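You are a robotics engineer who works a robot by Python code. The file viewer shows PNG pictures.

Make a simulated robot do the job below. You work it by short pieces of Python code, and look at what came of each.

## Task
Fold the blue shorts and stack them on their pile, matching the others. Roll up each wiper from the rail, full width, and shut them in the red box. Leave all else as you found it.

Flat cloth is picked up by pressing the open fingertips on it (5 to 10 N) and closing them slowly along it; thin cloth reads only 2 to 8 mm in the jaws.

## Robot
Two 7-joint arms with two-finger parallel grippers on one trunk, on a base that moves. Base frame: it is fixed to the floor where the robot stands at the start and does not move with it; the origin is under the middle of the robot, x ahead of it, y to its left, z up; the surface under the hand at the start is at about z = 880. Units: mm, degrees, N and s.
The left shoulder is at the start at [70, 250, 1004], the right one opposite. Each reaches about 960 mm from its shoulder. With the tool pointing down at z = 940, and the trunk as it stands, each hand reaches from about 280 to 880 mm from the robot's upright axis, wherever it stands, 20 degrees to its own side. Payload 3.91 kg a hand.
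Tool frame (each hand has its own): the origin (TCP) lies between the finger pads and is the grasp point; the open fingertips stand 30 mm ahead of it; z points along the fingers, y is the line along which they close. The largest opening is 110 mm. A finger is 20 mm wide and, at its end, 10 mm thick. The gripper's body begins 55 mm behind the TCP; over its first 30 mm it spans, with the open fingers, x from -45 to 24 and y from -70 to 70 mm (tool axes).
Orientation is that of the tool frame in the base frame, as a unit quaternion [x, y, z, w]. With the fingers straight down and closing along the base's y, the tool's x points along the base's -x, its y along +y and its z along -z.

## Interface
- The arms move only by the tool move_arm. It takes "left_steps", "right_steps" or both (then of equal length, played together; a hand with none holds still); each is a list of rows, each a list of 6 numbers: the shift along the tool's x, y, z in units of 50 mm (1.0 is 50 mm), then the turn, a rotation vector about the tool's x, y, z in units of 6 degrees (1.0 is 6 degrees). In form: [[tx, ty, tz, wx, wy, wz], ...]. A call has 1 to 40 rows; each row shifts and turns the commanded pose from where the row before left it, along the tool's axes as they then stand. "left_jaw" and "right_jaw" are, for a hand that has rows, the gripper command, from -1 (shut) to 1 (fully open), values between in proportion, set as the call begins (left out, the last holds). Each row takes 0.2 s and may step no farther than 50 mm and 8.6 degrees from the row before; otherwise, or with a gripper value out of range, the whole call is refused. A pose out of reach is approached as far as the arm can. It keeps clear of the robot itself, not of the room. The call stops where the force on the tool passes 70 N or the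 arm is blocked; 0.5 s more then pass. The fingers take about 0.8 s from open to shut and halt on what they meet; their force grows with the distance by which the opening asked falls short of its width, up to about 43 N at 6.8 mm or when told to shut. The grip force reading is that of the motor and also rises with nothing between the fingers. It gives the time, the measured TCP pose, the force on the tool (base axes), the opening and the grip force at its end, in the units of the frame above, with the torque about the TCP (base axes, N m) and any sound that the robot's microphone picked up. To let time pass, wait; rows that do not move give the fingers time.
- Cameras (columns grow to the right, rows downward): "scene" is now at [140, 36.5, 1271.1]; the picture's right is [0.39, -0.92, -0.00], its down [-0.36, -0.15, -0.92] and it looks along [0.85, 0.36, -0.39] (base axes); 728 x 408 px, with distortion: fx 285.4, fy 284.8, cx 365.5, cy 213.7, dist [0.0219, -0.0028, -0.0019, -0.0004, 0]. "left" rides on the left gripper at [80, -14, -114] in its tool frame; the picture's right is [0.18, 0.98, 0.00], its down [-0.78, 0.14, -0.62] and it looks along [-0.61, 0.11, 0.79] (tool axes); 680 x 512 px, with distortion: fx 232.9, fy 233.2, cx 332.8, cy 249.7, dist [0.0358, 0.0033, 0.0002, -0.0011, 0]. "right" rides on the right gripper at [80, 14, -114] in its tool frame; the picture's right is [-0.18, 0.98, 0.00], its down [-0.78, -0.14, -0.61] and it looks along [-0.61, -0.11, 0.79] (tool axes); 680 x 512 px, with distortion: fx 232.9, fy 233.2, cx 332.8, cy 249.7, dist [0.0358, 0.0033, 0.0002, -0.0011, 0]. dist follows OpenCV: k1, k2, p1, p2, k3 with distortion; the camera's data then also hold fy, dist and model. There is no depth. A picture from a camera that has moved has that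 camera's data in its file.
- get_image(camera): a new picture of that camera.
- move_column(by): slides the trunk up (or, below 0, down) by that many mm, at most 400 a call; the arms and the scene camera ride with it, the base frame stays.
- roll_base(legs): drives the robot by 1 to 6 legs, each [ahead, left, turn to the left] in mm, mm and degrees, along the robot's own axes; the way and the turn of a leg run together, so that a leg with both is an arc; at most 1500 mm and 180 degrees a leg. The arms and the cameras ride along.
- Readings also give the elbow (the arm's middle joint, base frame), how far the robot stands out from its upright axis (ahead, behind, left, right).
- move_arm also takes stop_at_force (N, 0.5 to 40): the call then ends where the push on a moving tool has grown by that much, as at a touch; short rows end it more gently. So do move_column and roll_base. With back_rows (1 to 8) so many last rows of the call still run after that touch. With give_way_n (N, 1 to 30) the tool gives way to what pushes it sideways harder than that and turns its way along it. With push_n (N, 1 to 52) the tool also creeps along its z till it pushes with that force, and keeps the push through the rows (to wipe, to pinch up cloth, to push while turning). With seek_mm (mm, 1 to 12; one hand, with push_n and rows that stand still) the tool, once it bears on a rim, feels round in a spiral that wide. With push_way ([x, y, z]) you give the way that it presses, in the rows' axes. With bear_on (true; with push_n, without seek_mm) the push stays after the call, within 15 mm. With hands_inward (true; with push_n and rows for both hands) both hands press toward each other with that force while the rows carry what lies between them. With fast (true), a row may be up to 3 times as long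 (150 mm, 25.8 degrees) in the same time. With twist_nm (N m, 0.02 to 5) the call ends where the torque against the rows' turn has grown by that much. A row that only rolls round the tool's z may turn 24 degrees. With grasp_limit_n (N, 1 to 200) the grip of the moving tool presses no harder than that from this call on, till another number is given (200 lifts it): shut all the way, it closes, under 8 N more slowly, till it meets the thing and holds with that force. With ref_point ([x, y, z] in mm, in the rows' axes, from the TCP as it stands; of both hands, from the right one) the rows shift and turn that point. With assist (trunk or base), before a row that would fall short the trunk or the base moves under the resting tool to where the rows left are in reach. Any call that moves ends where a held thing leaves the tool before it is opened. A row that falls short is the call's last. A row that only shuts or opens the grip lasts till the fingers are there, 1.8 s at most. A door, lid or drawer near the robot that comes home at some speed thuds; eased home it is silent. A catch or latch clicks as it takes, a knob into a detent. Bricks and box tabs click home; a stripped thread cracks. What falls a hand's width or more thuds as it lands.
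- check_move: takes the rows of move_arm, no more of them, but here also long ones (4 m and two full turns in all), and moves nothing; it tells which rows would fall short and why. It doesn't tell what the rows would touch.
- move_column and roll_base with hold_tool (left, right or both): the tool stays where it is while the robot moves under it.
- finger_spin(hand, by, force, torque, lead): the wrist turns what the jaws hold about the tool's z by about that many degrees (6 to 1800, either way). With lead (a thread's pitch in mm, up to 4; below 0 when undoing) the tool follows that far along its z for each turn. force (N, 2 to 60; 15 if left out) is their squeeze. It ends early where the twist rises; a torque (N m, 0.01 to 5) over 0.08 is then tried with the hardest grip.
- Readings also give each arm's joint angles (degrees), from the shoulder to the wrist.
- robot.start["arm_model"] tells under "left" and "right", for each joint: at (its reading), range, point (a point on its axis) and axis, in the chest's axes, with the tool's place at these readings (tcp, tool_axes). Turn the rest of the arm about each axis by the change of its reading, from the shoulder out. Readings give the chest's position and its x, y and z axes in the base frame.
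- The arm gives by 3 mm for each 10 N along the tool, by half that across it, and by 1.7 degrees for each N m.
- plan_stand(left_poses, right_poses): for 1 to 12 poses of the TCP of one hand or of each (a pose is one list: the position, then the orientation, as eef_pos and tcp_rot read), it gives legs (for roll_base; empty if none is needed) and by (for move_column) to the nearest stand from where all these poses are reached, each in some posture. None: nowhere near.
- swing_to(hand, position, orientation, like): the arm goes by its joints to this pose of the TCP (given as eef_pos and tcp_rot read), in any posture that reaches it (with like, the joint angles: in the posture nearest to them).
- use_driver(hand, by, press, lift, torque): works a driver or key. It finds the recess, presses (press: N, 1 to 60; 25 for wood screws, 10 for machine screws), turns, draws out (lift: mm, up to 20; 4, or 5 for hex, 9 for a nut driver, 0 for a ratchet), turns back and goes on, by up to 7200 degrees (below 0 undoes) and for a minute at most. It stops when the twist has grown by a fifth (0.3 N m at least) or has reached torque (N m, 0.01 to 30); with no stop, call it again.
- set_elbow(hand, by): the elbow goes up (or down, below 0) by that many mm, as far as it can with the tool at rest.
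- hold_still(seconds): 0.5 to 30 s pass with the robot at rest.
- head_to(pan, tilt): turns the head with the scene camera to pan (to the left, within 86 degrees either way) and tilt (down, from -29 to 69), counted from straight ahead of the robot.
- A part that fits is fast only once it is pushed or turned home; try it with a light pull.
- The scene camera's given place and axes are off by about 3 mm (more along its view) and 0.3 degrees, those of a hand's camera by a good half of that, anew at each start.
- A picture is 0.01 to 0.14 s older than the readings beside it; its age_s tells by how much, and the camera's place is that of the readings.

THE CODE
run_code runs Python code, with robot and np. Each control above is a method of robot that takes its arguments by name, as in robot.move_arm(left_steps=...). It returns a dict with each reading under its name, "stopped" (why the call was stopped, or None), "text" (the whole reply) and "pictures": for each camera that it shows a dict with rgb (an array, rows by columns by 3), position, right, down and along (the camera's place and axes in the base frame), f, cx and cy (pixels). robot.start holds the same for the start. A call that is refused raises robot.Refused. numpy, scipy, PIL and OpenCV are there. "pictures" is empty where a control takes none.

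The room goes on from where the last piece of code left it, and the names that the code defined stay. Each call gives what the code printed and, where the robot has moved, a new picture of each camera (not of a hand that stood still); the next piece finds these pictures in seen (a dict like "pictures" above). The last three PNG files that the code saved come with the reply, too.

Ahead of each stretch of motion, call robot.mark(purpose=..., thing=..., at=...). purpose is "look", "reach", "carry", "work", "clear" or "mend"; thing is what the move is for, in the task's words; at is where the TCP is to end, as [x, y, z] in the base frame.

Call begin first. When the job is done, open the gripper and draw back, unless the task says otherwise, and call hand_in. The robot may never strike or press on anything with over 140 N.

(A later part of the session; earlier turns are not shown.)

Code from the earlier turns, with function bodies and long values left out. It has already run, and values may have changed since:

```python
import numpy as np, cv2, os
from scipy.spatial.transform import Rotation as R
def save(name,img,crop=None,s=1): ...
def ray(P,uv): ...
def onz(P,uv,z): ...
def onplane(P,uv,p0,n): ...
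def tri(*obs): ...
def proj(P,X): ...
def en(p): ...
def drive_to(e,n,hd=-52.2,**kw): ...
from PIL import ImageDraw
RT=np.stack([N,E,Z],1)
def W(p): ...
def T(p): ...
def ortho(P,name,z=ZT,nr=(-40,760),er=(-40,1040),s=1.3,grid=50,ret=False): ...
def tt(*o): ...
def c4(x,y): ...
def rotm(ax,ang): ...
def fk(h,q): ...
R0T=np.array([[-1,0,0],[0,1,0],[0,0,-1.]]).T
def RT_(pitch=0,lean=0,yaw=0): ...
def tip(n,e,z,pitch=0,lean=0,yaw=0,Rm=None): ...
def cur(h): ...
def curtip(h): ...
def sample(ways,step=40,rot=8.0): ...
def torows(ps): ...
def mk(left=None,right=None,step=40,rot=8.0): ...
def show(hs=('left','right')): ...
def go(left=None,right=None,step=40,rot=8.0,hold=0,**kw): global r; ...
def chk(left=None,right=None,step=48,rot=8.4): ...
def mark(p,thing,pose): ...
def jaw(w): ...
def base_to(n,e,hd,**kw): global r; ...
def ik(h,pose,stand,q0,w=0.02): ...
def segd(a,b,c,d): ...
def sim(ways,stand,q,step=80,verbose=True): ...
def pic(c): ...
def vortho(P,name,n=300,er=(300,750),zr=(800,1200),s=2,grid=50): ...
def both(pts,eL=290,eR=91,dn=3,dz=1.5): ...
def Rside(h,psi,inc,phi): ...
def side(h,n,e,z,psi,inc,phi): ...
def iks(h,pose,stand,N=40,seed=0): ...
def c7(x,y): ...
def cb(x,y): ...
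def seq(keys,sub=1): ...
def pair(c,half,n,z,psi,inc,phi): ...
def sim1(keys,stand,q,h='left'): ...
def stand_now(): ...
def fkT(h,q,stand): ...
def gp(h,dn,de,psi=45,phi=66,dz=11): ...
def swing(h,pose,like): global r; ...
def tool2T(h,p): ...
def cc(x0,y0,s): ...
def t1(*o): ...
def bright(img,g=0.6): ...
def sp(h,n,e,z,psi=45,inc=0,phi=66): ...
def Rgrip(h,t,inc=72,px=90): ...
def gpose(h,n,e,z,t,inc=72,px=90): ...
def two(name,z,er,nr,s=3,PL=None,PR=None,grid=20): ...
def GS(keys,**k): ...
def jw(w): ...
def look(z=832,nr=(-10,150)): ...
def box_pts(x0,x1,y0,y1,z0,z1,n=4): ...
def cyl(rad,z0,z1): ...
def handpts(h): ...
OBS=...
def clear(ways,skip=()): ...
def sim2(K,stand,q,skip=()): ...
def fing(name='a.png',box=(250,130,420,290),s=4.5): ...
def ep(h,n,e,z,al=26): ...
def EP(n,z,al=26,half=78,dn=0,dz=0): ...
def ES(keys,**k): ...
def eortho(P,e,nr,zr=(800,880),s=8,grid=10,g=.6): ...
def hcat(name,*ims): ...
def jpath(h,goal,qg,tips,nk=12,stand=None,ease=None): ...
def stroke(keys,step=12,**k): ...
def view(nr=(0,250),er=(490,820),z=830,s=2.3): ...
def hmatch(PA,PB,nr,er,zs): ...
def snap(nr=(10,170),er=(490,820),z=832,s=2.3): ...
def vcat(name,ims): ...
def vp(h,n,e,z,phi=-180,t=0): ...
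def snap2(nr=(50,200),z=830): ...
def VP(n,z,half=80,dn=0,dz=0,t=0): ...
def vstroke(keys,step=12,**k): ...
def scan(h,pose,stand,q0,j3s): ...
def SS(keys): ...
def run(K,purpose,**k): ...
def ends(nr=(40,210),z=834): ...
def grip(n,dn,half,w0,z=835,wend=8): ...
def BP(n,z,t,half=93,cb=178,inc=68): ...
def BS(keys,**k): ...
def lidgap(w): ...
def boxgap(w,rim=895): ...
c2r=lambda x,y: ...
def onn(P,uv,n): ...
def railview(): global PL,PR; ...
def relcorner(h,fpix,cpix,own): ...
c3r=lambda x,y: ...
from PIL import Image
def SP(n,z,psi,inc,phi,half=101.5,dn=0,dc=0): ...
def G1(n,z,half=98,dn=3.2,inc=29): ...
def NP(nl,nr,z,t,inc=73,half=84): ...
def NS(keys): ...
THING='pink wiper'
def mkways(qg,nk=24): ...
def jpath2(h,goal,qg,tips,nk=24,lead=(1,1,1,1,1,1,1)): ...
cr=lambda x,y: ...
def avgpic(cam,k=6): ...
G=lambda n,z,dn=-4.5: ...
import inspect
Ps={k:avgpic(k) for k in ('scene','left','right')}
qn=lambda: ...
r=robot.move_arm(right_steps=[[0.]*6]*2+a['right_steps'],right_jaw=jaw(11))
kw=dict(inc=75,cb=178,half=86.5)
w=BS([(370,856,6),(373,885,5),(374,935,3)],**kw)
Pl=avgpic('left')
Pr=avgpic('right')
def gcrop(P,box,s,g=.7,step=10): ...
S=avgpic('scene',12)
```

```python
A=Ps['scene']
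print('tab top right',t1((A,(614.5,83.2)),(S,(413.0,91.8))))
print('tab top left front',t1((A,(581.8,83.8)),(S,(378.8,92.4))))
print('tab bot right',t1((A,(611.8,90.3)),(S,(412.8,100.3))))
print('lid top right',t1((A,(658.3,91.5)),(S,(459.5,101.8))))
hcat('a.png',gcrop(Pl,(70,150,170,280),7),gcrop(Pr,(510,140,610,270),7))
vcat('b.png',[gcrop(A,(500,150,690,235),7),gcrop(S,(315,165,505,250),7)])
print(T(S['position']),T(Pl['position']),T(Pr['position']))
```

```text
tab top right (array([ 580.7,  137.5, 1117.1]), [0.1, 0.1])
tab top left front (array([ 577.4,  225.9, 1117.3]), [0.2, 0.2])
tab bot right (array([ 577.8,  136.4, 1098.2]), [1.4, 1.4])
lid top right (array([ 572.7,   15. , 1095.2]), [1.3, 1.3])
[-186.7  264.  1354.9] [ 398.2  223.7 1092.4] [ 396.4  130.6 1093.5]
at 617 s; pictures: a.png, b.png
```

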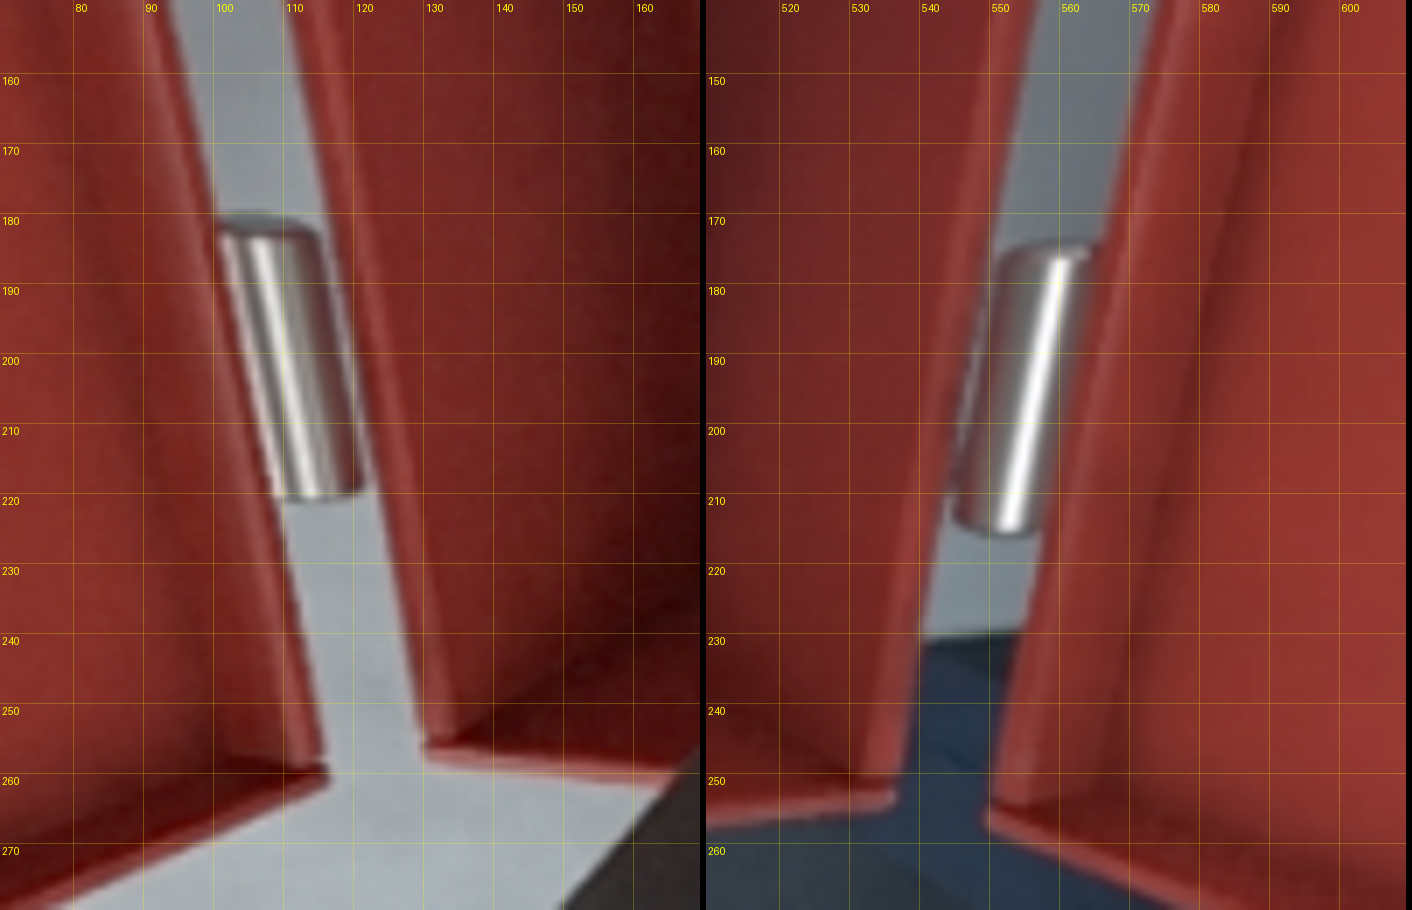

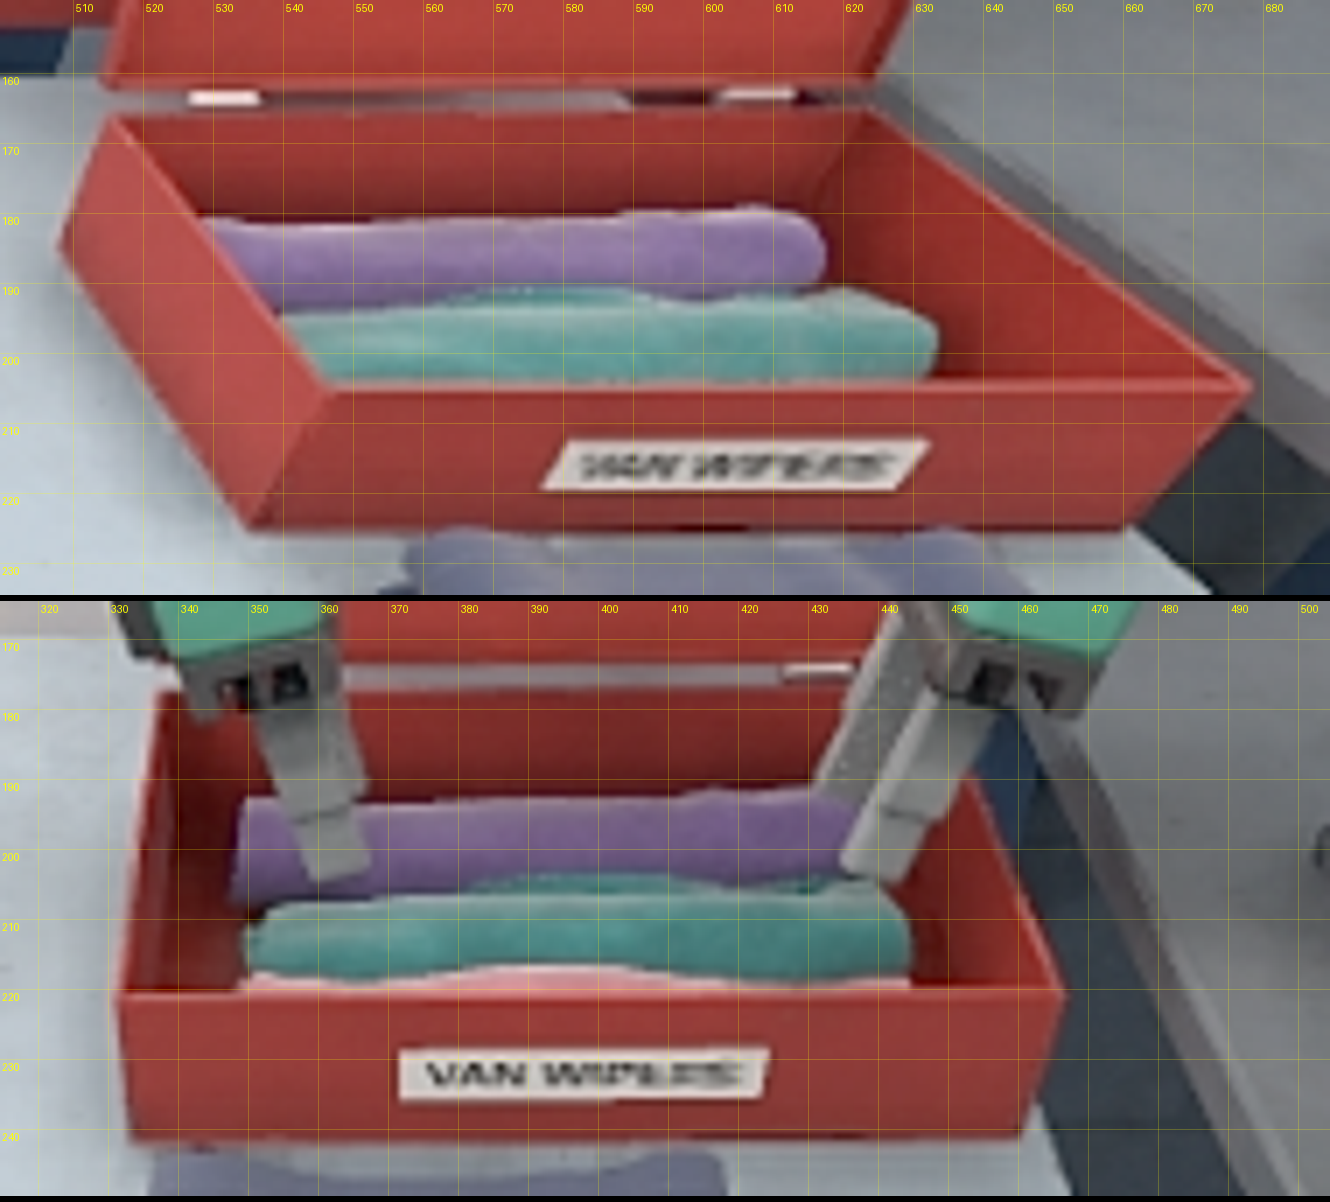

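```python
print('hinge R',t1((Pr,(555.2,195.0)),(S,(431.2,174.4)),(A,(607.8,163.0))))
print('hinge L',t1((Pl,(111.0,201.5)),(A,(531.5,163.6))))
print('rim front right',t1((S,(466.2,220.3)),(A,(678.2,204.6))),'front left',t1((S,(331.3,221.0)),(A,(546.3,205.0))))
print('rim back left',t1((Pl,(129.8,258.0)),(A,(515.0,166.0)),(S,(337.2,177.5))))
for p in(45,):
    print(RT_(p).round(2))
print(R0T)
```

```text
hinge R (array([530.7,  69.5, 900.9]), [3.6, 3.0, 1.2])
hinge L (array([537.9, 291.5, 895.1]), [1.5, 1.5])
rim front right (array([331.7,  17.4, 895.1]), [0.9, 0.9]) front left (array([331.2, 344.5, 894.9]), [0.7, 0.7])
rim back left (array([535.1, 342.8, 888.3]), [1.3, 1.6, 2.4])
[[-0.7  0.   0.7]
 [ 0.   1.   0. ]
 [-0.7  0.  -0.7]]
[[-1.  0.  0.]
 [ 0.  1.  0.]
 [ 0.  0. -1.]]
at 617 s; pictures: none, as the robot has not moved
```

```python
def onz(P,uv,z):
    o,d=ray(P,uv);t=(z-o[2])/d[2];return T(o+t*d).round(1)
for z in(892,896,900): print(z,onz(Pr,(555.2,195),z),onz(Pl,(111,201.5),z))
HN,HZ=536.,896.
def lp(th,rad,pitch,d=8,e=181):
    """right-hand pose whose pivot point (d behind the fingertips' end) is on the lid ray th (deg from shut) at radius rad"""
    Rm=RT_(90-pitch);P_=np.array([HN-rad*np.cos(np.radians(th)),e,HZ+rad*np.sin(np.radians(th))])+d*Rm[:,2]
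    return tip(*P_,Rm=Rm)
print(np.hypot(582-HN,1117-HZ),np.degrees(np.arctan2(1117-HZ,HN-582)))
g0=lp(102,218,48)
pre=(g0[0]-45*g0[1][:,2],g0[1])
wr=[tip(375,100,1010,Rm=R.from_euler('z',25,degrees=True).as_matrix()@Rgrip('right',0,80)),tip(420,140,1110,Rm=RT_(22,0,-25)),tip(490,178,1158,Rm=RT_(38,0,-4)),pre]
print([(p[0]+30*p[1][:,2]).round() for p in wr],[p[1][:,0].round(2) for p in wr],cur('right')[1][:,0].round(2))
wl=[gpose('left',355,310,975,1,75),gpose('left',290,430,1000,0,74),gpose('left',240,500,1000,0,73),gpose('left',205,550,990,0,72)]
ww={'left':[cur('left')]+wl,'right':[cur('right')]+wr}
q=sim(ww,stand_now(),qn(),step=30);clear(ww);print(lidgap(ww))
arc=[lp(t,218,48-6*(102-t)/102) for t in np.linspace(102,0,18)]
for k in(1,5,9,13,18):
    w2={'right':[pre]+arc[:k],'left':[wl[-1]]*(k+1)};sim(w2,stand_now(),q,step=30)
clear(w2,skip=('lid',))
chk(left=wl,right=wr)
```

```text
892 [538.7  70.  892. ] [538.5 291.6 892. ]
896 [535.8  71.2 896. ] [535.7 290.2 896. ]
900 [533.   72.5 900. ] [532.9 288.9 900. ]
225.73657213663896 101.75793552058417
[array([ 375.,  100., 1010.]), array([ 420.,  140., 1110.]), array([ 490.,  178., 1158.]), array([ 557.,  181., 1137.])] [array([-0.4,  0.9,  0.2]), array([-0.8,  0.4, -0.4]), array([-0.8,  0.1, -0.6]), array([-0.7,  0. , -0.7])] [0.  1.  0.3]
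err 0.0 clear 75 ('left', array([ 116,   63, -110,  109,  115,  -77,  133]), array([ -74.,  861., 1197.])) ('right', array([ 110,   10, -101,   51,   82,  -65,   45]), array([ 116.,  -40., 1248.]))
{'rail': (49, 'right', 26, 27), 'hands': 34}
106
err 0.0 clear 341 ('right', array([ 106,    7, -101,   42,   82,  -62,   40]), array([ 127.,  -14., 1223.])) ('left', array([ 116,   63, -110,  109,  115,  -77,  133]), array([ -74.,  861., 1197.]))
err 0.0 clear 307 ('right', array([ 112,   19, -104,   73,   75,  -65,   60]), array([ 101.,  -98., 1254.])) ('left', array([ 116,   63, -110,  109,  115,  -77,  133]), array([ -74.,  861., 1197.]))
err 0.0 clear 272 ('right', array([ 113,   26, -106,   94,   67,  -67,   76]), array([  82., -143., 1257.])) ('left', array([ 116,   63, -110,  109,  115,  -77,  133]), array([ -74.,  861., 1197.]))
err 0.0 clear 252 ('right', array([ 110,   29, -109,  109,   57,  -70,   90]), array([  81., -162., 1235.])) ('left', array([ 116,   63, -110,  109,  115,  -77,  133]), array([ -74.,  861., 1197.]))
err 0.0 clear 250 ('right', array([ 101,   28, -115,  114,   40,  -71,  102]), array([  99., -158., 1175.])) ('left', array([ 116,   63, -110,  109,  115,  -77,  133]), array([ -74.,  861., 1197.]))
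{'rail': (49, 'right', 0, 31), 'pile': (29, 'right', 30, 31), 'hands': 238}
every row is in reach
at 617 s; pictures: scene
```

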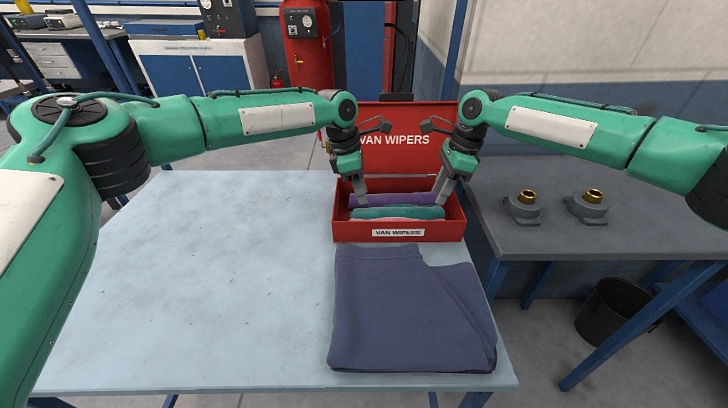

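```python
g0=lp(102,218,44)
pre=(g0[0]-42*g0[1][:,2]+np.array([0,0,4.]),g0[1])
wr=[tip(378,100,1005,Rm=R.from_euler('z',22,degrees=True).as_matrix()@Rgrip('right',-4,80)),tip(425,138,1090,Rm=RT_(26,0,-28)),tip(495,176,1138,Rm=RT_(42,0,-4)),pre]
ww={'left':[cur('left')]+wl,'right':[cur('right')]+wr}
q=sim(ww,stand_now(),qn(),step=30);clear(ww);print(lidgap(ww))
mark('reach','red box lid',pre)
go(left=wl,right=wr,step=32,rot=7,right_jaw=1.0);show()
Pl=avgpic('left');S=avgpic('scene');Pr=avgpic('right')
gcrop(Pr,(200,120,480,330),5,.6,20).save('a.png')
save('b.png',bright(S['rgb'],.7),(320,20,500,150),7)
```

```text
err 0.0 clear 75 ('left', array([ 116,   63, -110,  109,  115,  -77,  133]), array([ -74.,  861., 1197.])) ('right', array([ 111,   12, -103,   56,   78,  -62,   49]), array([ 113.,  -52., 1252.]))
{'hands': 34}
106
left tip [205.2 550.3 989.5] z [  1. -31. -95.] y [-100.    0.   -1.] F [ 0.  -0.1  0.1] w 37.0 g 0.0 elb [ -79.  864. 1196.] q [ 117   64 -110  110  115  -77  133]
right tip [ 556.1  181.8 1137.6] z [ 72.   0. -69.] y [ -0. 100.   0.] F [ 0.2 -0.5  0. ] w 109.9 g 0.0 elb [ 109.  -56. 1253.] q [ 111   13 -102   57   78  -62   50]
base [-327.8  264.3 1113.3] -0.2 t 621.4
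  > left joints allow a turn about the tool's z of: [310.0, -40.0]
  > right joints allow a turn about the tool's z of: [120.0, -220.0]
at 621 s; pictures: scene, right, left, a.png, b.png
```

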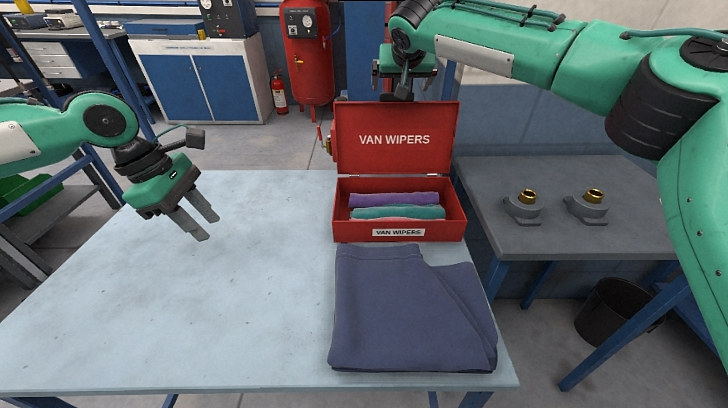

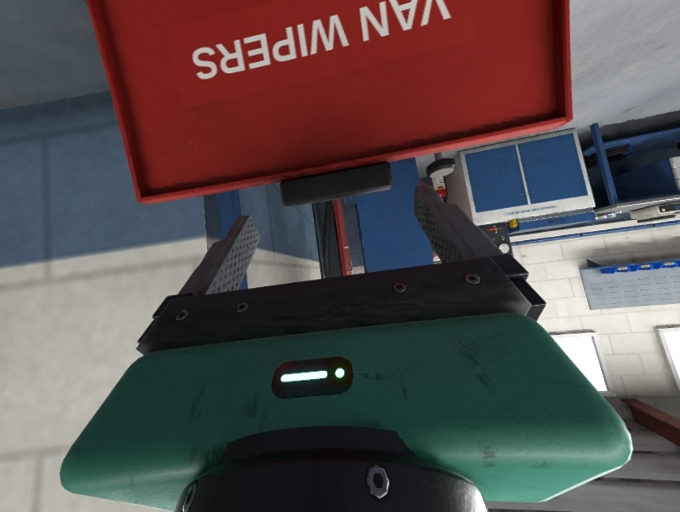

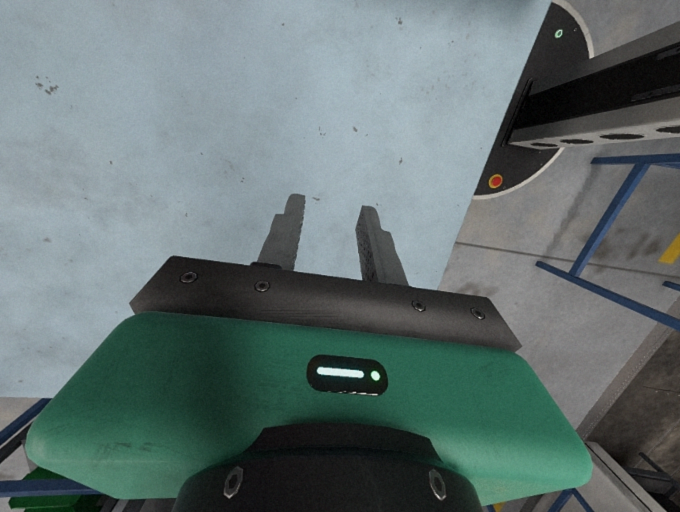

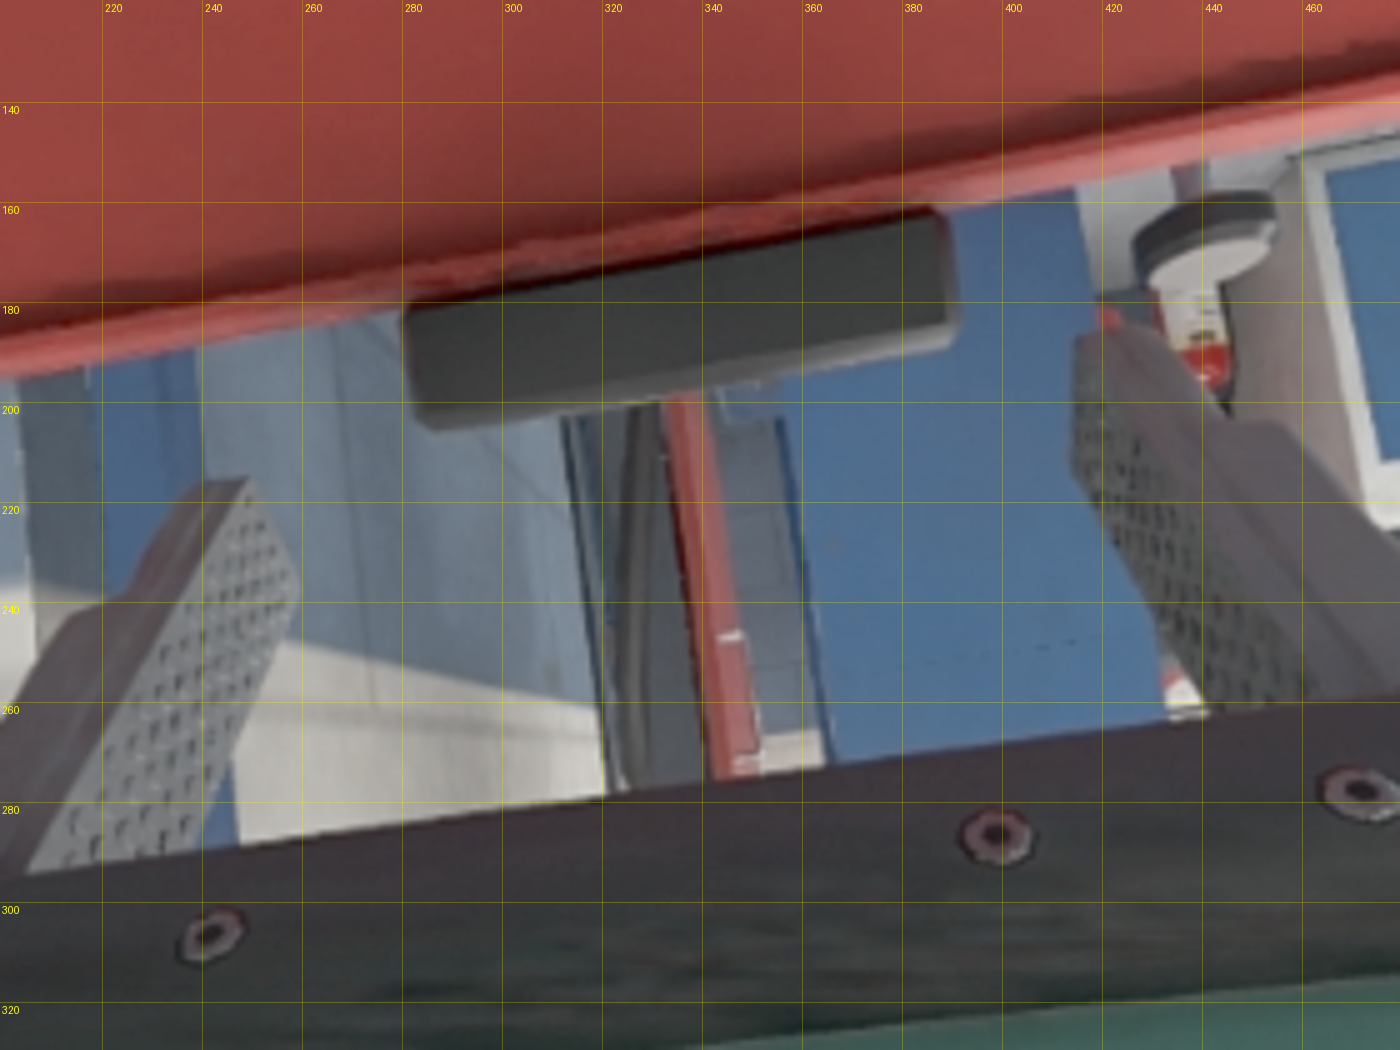

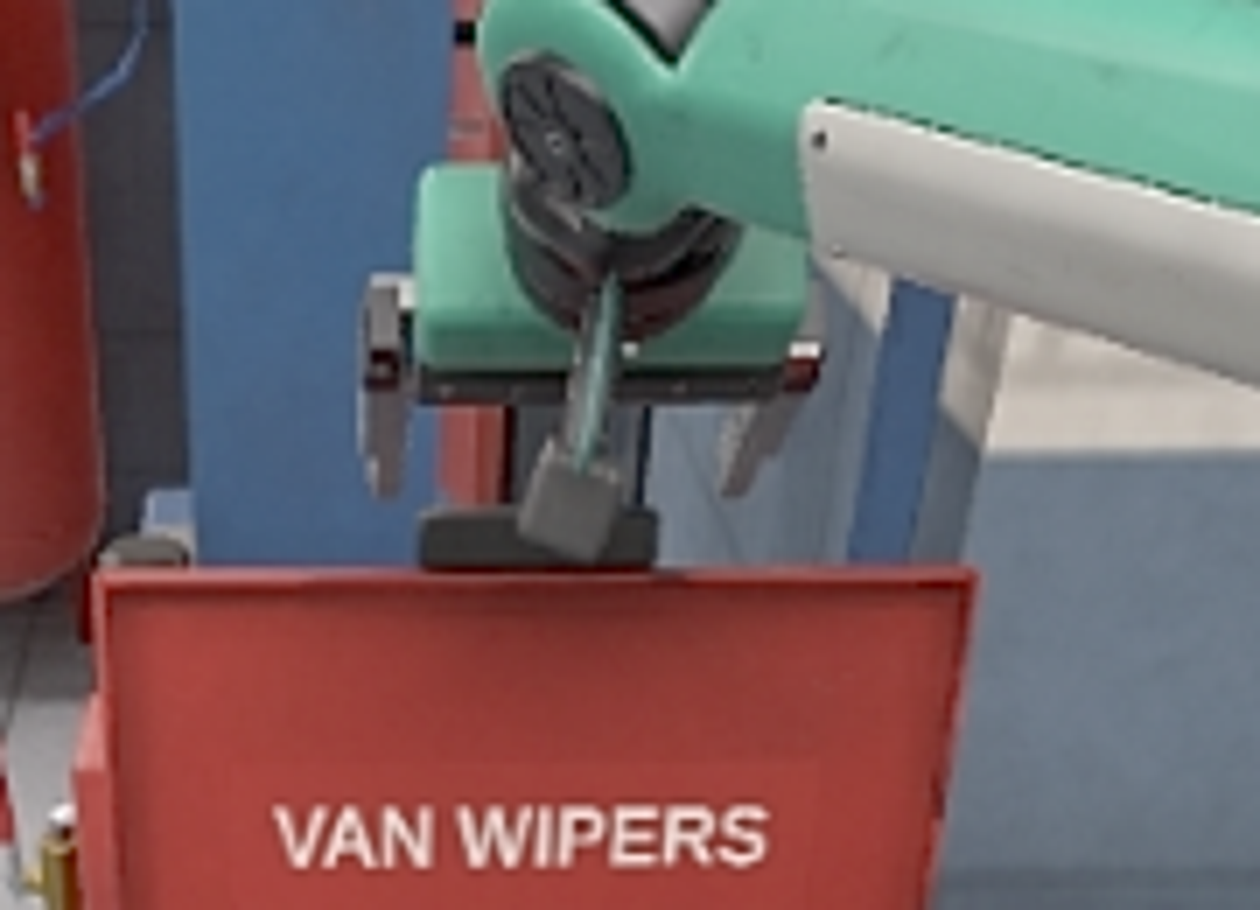

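```python
def onn_(P,uv,n):
    o,d=ray(P,uv);o=T(o);d=RT.T@d;return (o+(n-o[0])/d[0]*d).round(1)
for n in(568,574,580,586):
    print(n,'lid',onn_(Pr,(139,202),n),onn_(Pr,(572.5,122.5),n),'tab base',onn_(Pr,(280,181),n),onn_(Pr,(388.5,161),n),'tab top',onn_(Pr,(283,202.5),n),onn_(Pr,(391,184),n))
hcat('a.png',gcrop(Pr,(115,170,175,220),10,.6,10),gcrop(Pr,(535,95,595,145),10,.6,10))
```

```text
568 lid [ 568.    23.9 1098.7] [ 568.   346.1 1099.2] tab base [ 568.   142.9 1100.9] [ 568.   226.8 1100.7] tab top [ 568.   143.3 1118.4] [ 568.   226.1 1118.3]
574 lid [ 574.    17.9 1095.9] [ 574.   351.4 1096.4] tab base [ 574.   141.  1098.2] [ 574.   227.9 1097.9] tab top [ 574.   141.5 1116.2] [ 574.   227.1 1116.1]
580 lid [ 580.    11.8 1093.1] [ 580.   356.7 1093.6] tab base [ 580.   139.2 1095.5] [ 580.   229.  1095.2] tab top [ 580.   139.6 1114.1] [ 580.   228.2 1114. ]
586 lid [ 586.     5.8 1090.3] [ 586.   362.  1090.8] tab base [ 586.   137.3 1092.8] [ 586.   230.1 1092.5] tab top [ 586.   137.8 1112. ] [ 586.   229.2 1111.9]
at 621 s; pictures: a.png
```

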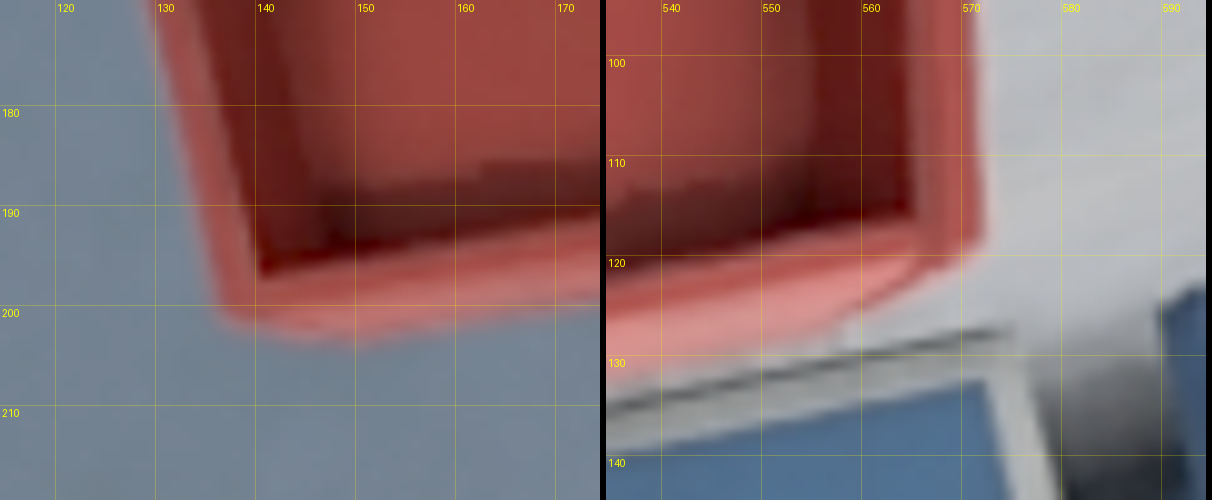

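```python
EE=184;g0=lp(102.5,218.5,44,8,EE)
mid=(g0[0]-18*g0[1][:,2]+np.array([0,0,2.]),g0[1])
mark('reach','red box lid',g0)
go(right=[mid,g0],step=16,stop_at_force=4);show(('right',))
if not r['stopped']:
    r=robot.move_arm(right_steps=[[0.]*6]*4,right_jaw=jaw(78),grasp_limit_n=16);show(('right',))
S=avgpic('scene');Pr=avgpic('right')
gcrop(Pr,(200,120,480,330),5,.6,20).save('a.png')
save('b.png',bright(S['rgb'],.7),(320,20,500,150),7)
```

```text
right tip [ 588.5  183.9 1103.6] z [ 72.  -0. -69.] y [  0. 100.  -0.] F [-0.1  0.1 -0.1] w 109.9 g 0.0 elb [ 123.  -31. 1225.] q [ 107    9 -102   49   77  -59   46]
base [-327.7  264.4 1113.3] -0.2 t 624.3
  > right joints allow a turn about the tool's z of: [130.0, -210.0]
right tip [ 589.   184.8 1103.8] z [ 72.  -0. -70.] y [ -0. 100.  -0.] F [-0.4  2.3  0. ] w 89.9 g 13.0 elb [ 123.  -28. 1224.] q [ 107    9 -102   48   77  -59   45]
base [-327.7  264.4 1113.3] -0.2 t 627.0
  > left_mean force: [-0.14, -0.03, -0.01]
  > right_mean force: [1.12, 0.58, 0.19]
  > right joints allow a turn about the tool's z of: [130.0, -210.0]
at 627 s; pictures: scene, right, a.png, b.png
```

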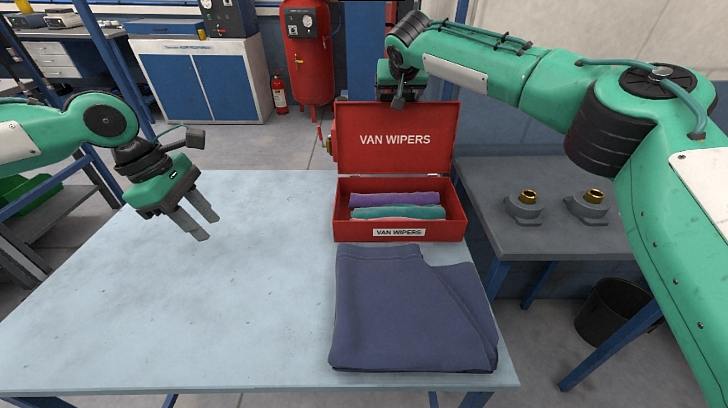

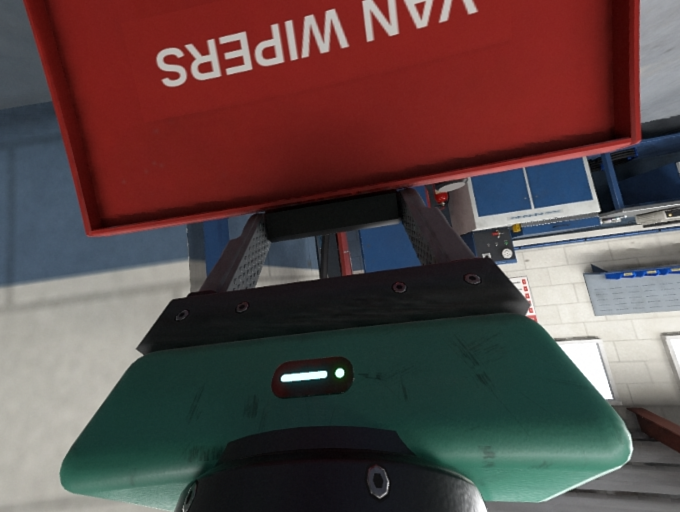

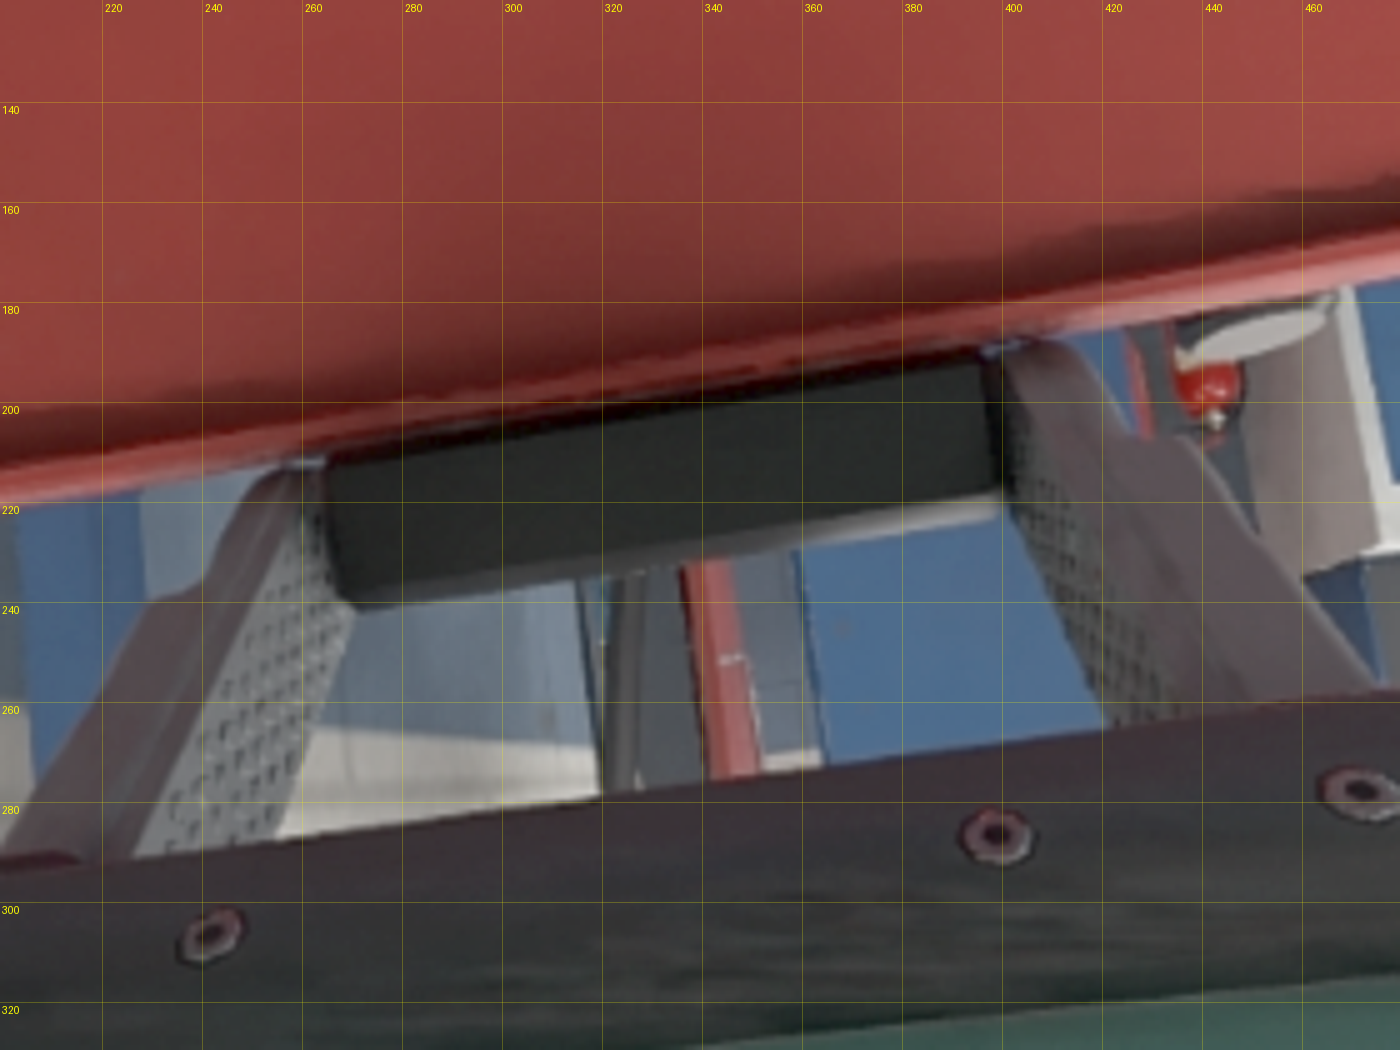

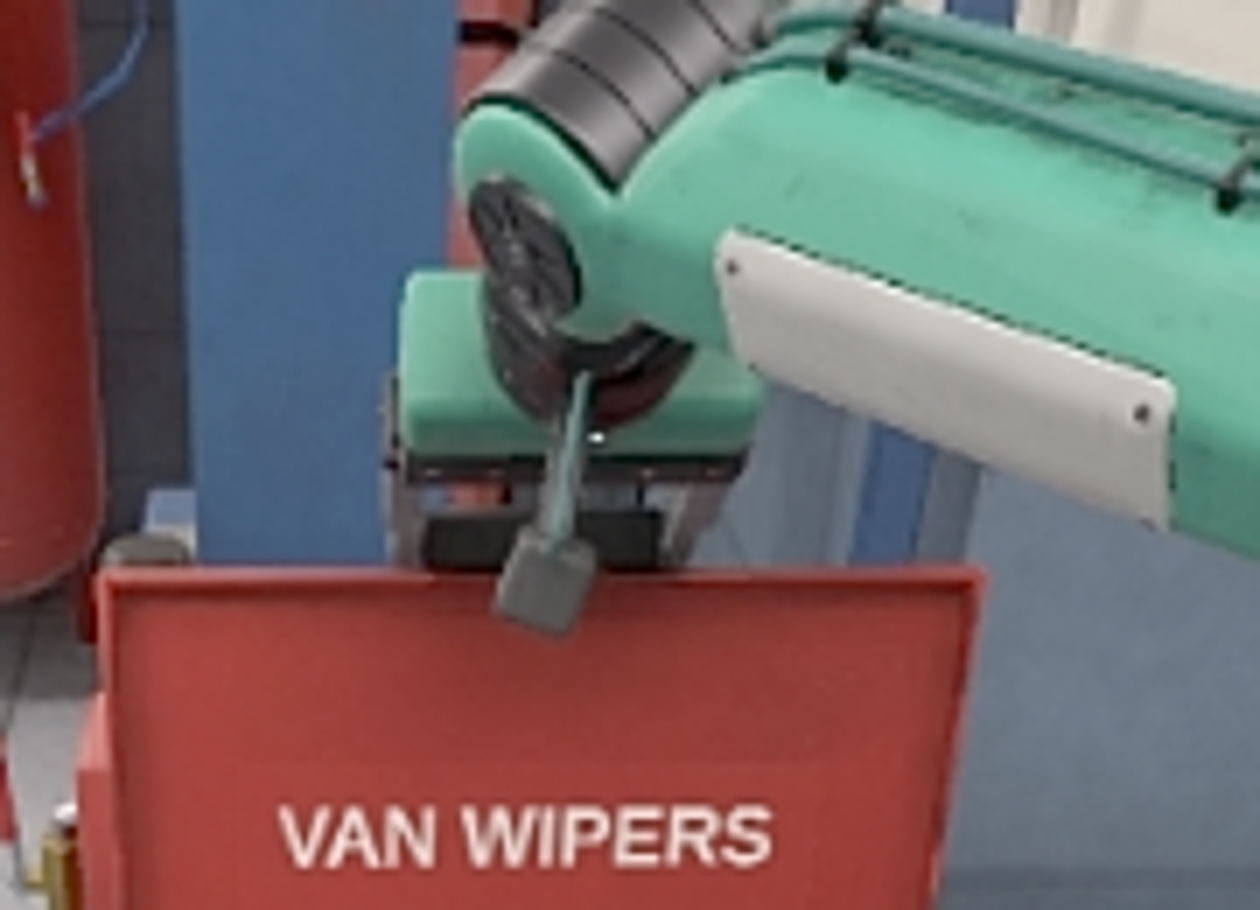

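```python
EE=185.3
pit=lambda t:44+6*(102.5-t)/102.5
arc=[lp(t,218.5,pit(t),8,EE) for t in np.linspace(97,55,8)]
mark('work','red box lid',lp(0,218.5,50,8,EE))
go(right=arc,step=16,stop_at_force=9);show(('right',))
S=avgpic('scene');Pr=avgpic('right')
gcrop(Pr,(200,120,480,330),5,.6,20).save('a.png')
save('b.png',bright(S['rgb'],.7),(300,40,520,260),5)
```

```text
right tip [ 416.5  184.4 1067.6] z [ 69.  -0. -72.] y [  0. 100.   0.] F [ 3.4 -0.1 -3.1] w 89.9 g 14.1 elb [  79. -139. 1263.] q [ 114   25 -106   94   69  -67   75]
base [-327.7  264.4 1113.8] -0.2 t 634.6
  > right joints allow a turn about the tool's z of: [100.0, -250.0]
at 635 s; pictures: scene, right, a.png, b.png
```

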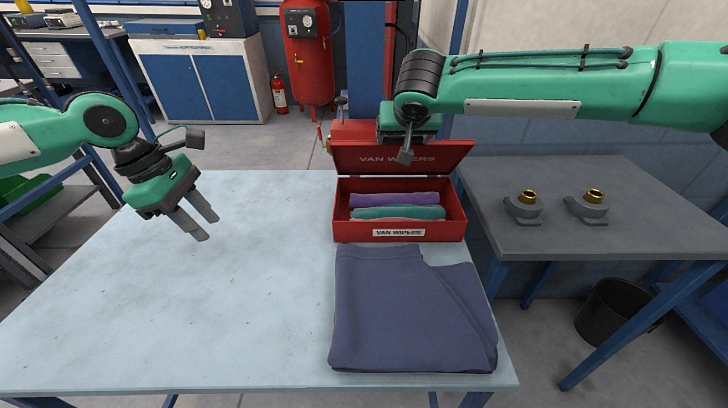

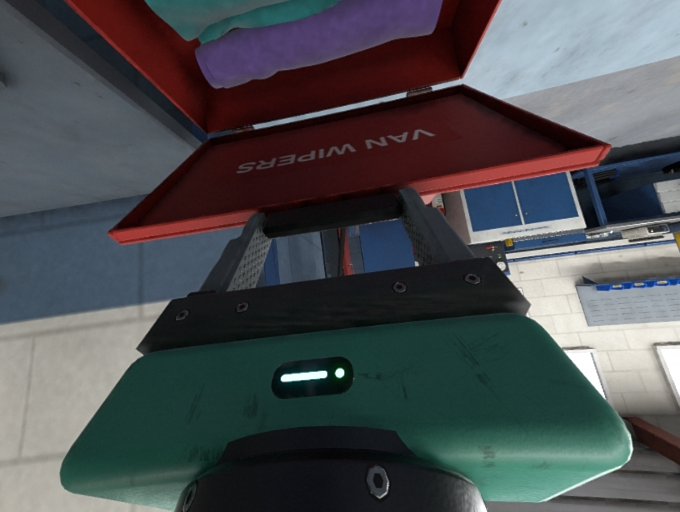

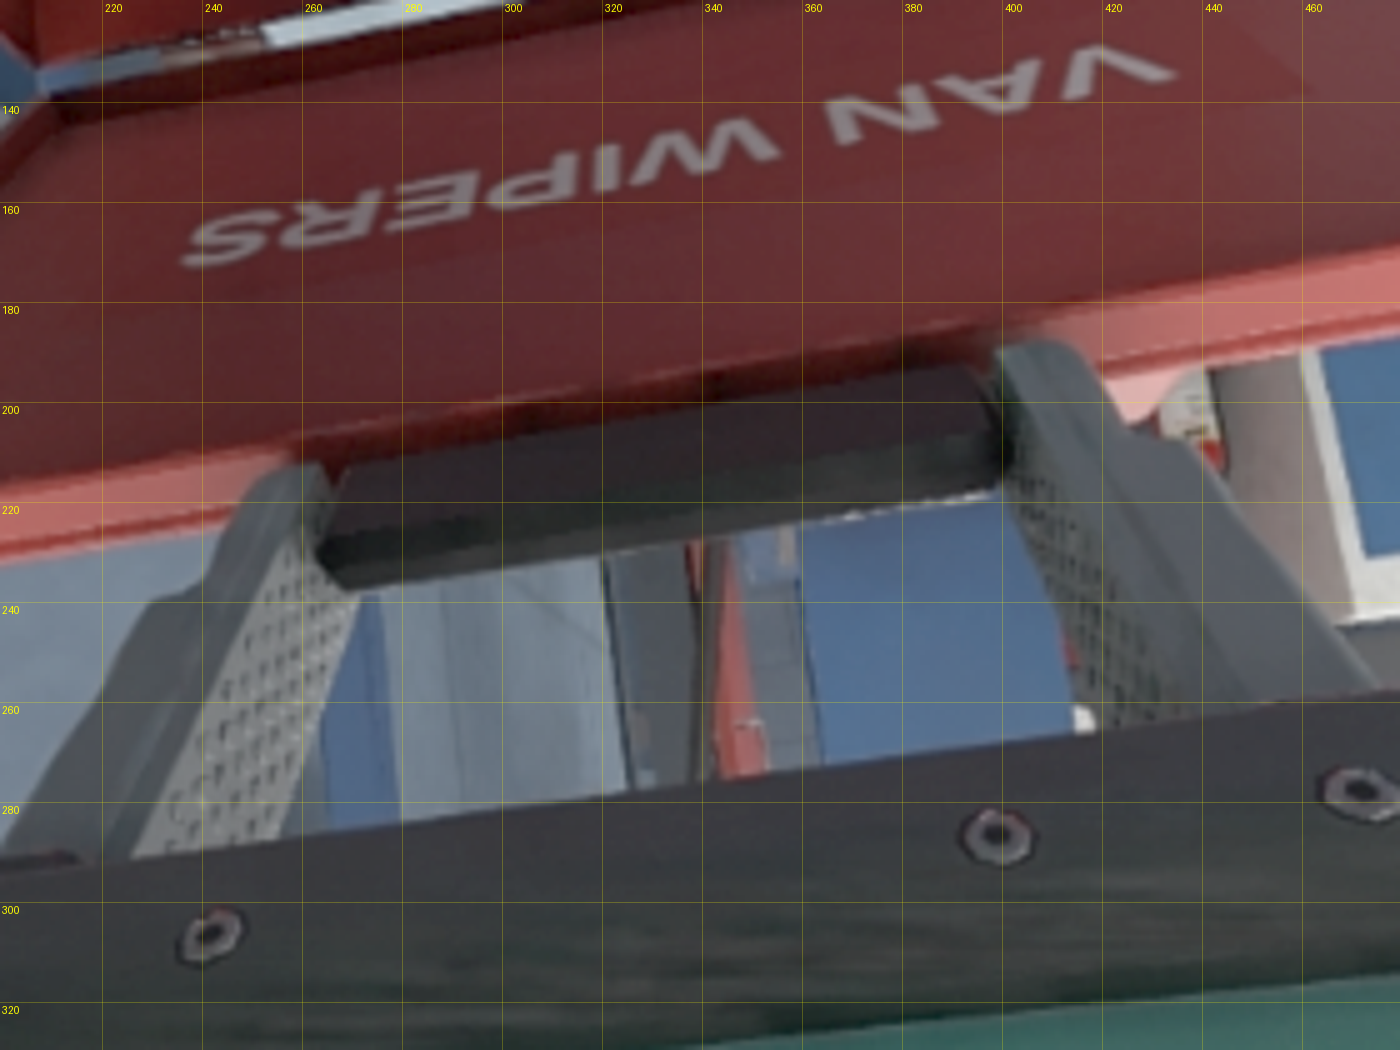

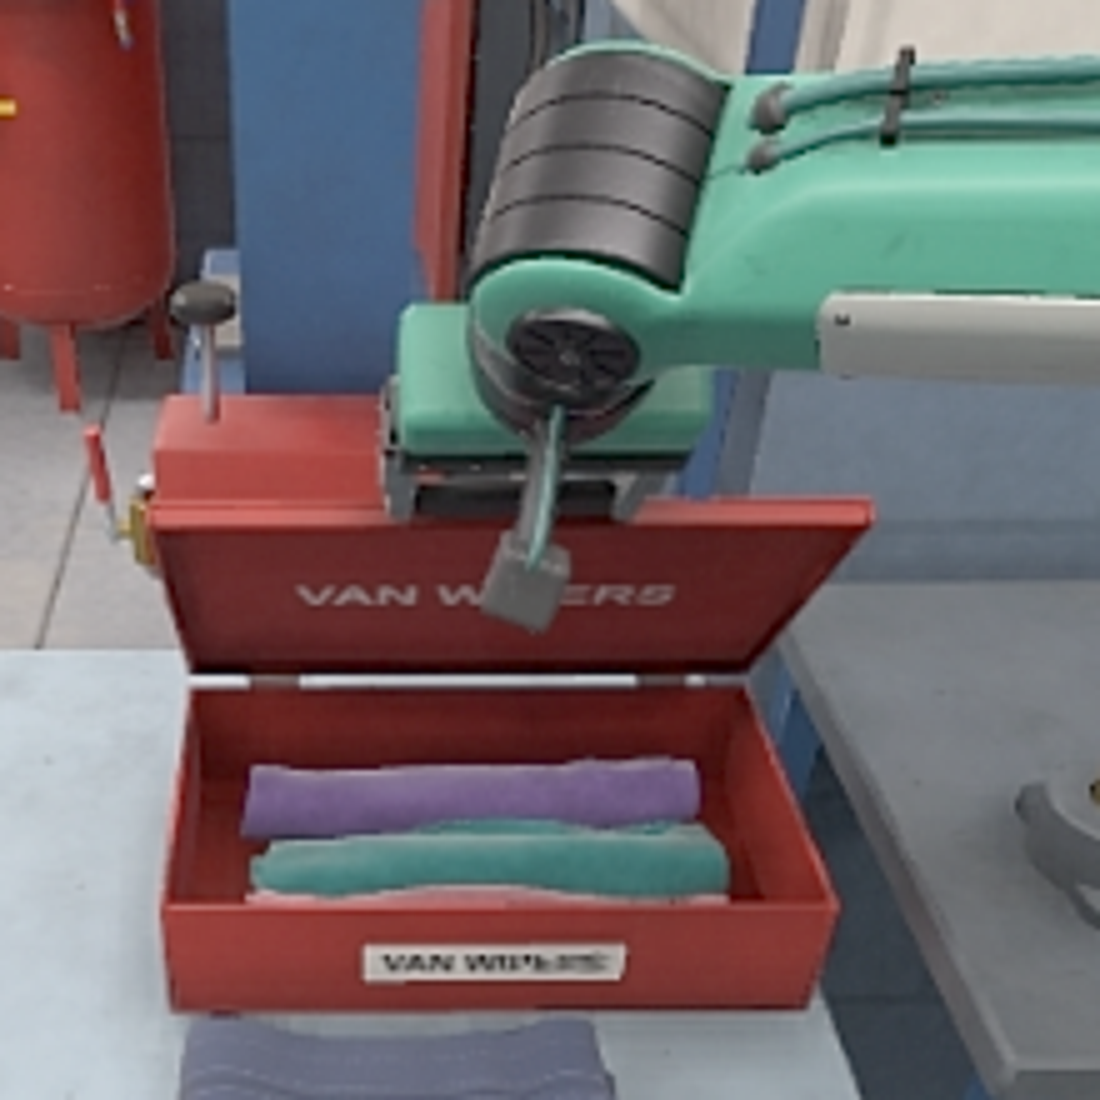

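```python
EE=184.6
arc=[lp(t,217.0,pit(t),8,EE) for t in np.linspace(49,9,8)]
go(right=arc,step=16,stop_at_force=9);show(('right',))
S=avgpic('scene');Pr=avgpic('right')
gcrop(Pr,(200,120,480,330),5,.6,20).save('a.png')
save('b.png',bright(S['rgb'],.7),(300,100,520,280),5)
```

```text
right tip [325.7 184.7 926.1] z [ 65.   0. -76.] y [  0. 100.   0.] F [ 2.7  0.6 -0.1] w 89.9 g 14.4 elb [  89. -158. 1209.] q [ 106   28 -112  111   55  -69   94]
base [-327.7  264.4 1113.8] -0.2 t 642.0
  > right joints allow a turn about the tool's z of: [160.0, -280.0]
at 642 s; pictures: scene, right, a.png, b.png
```

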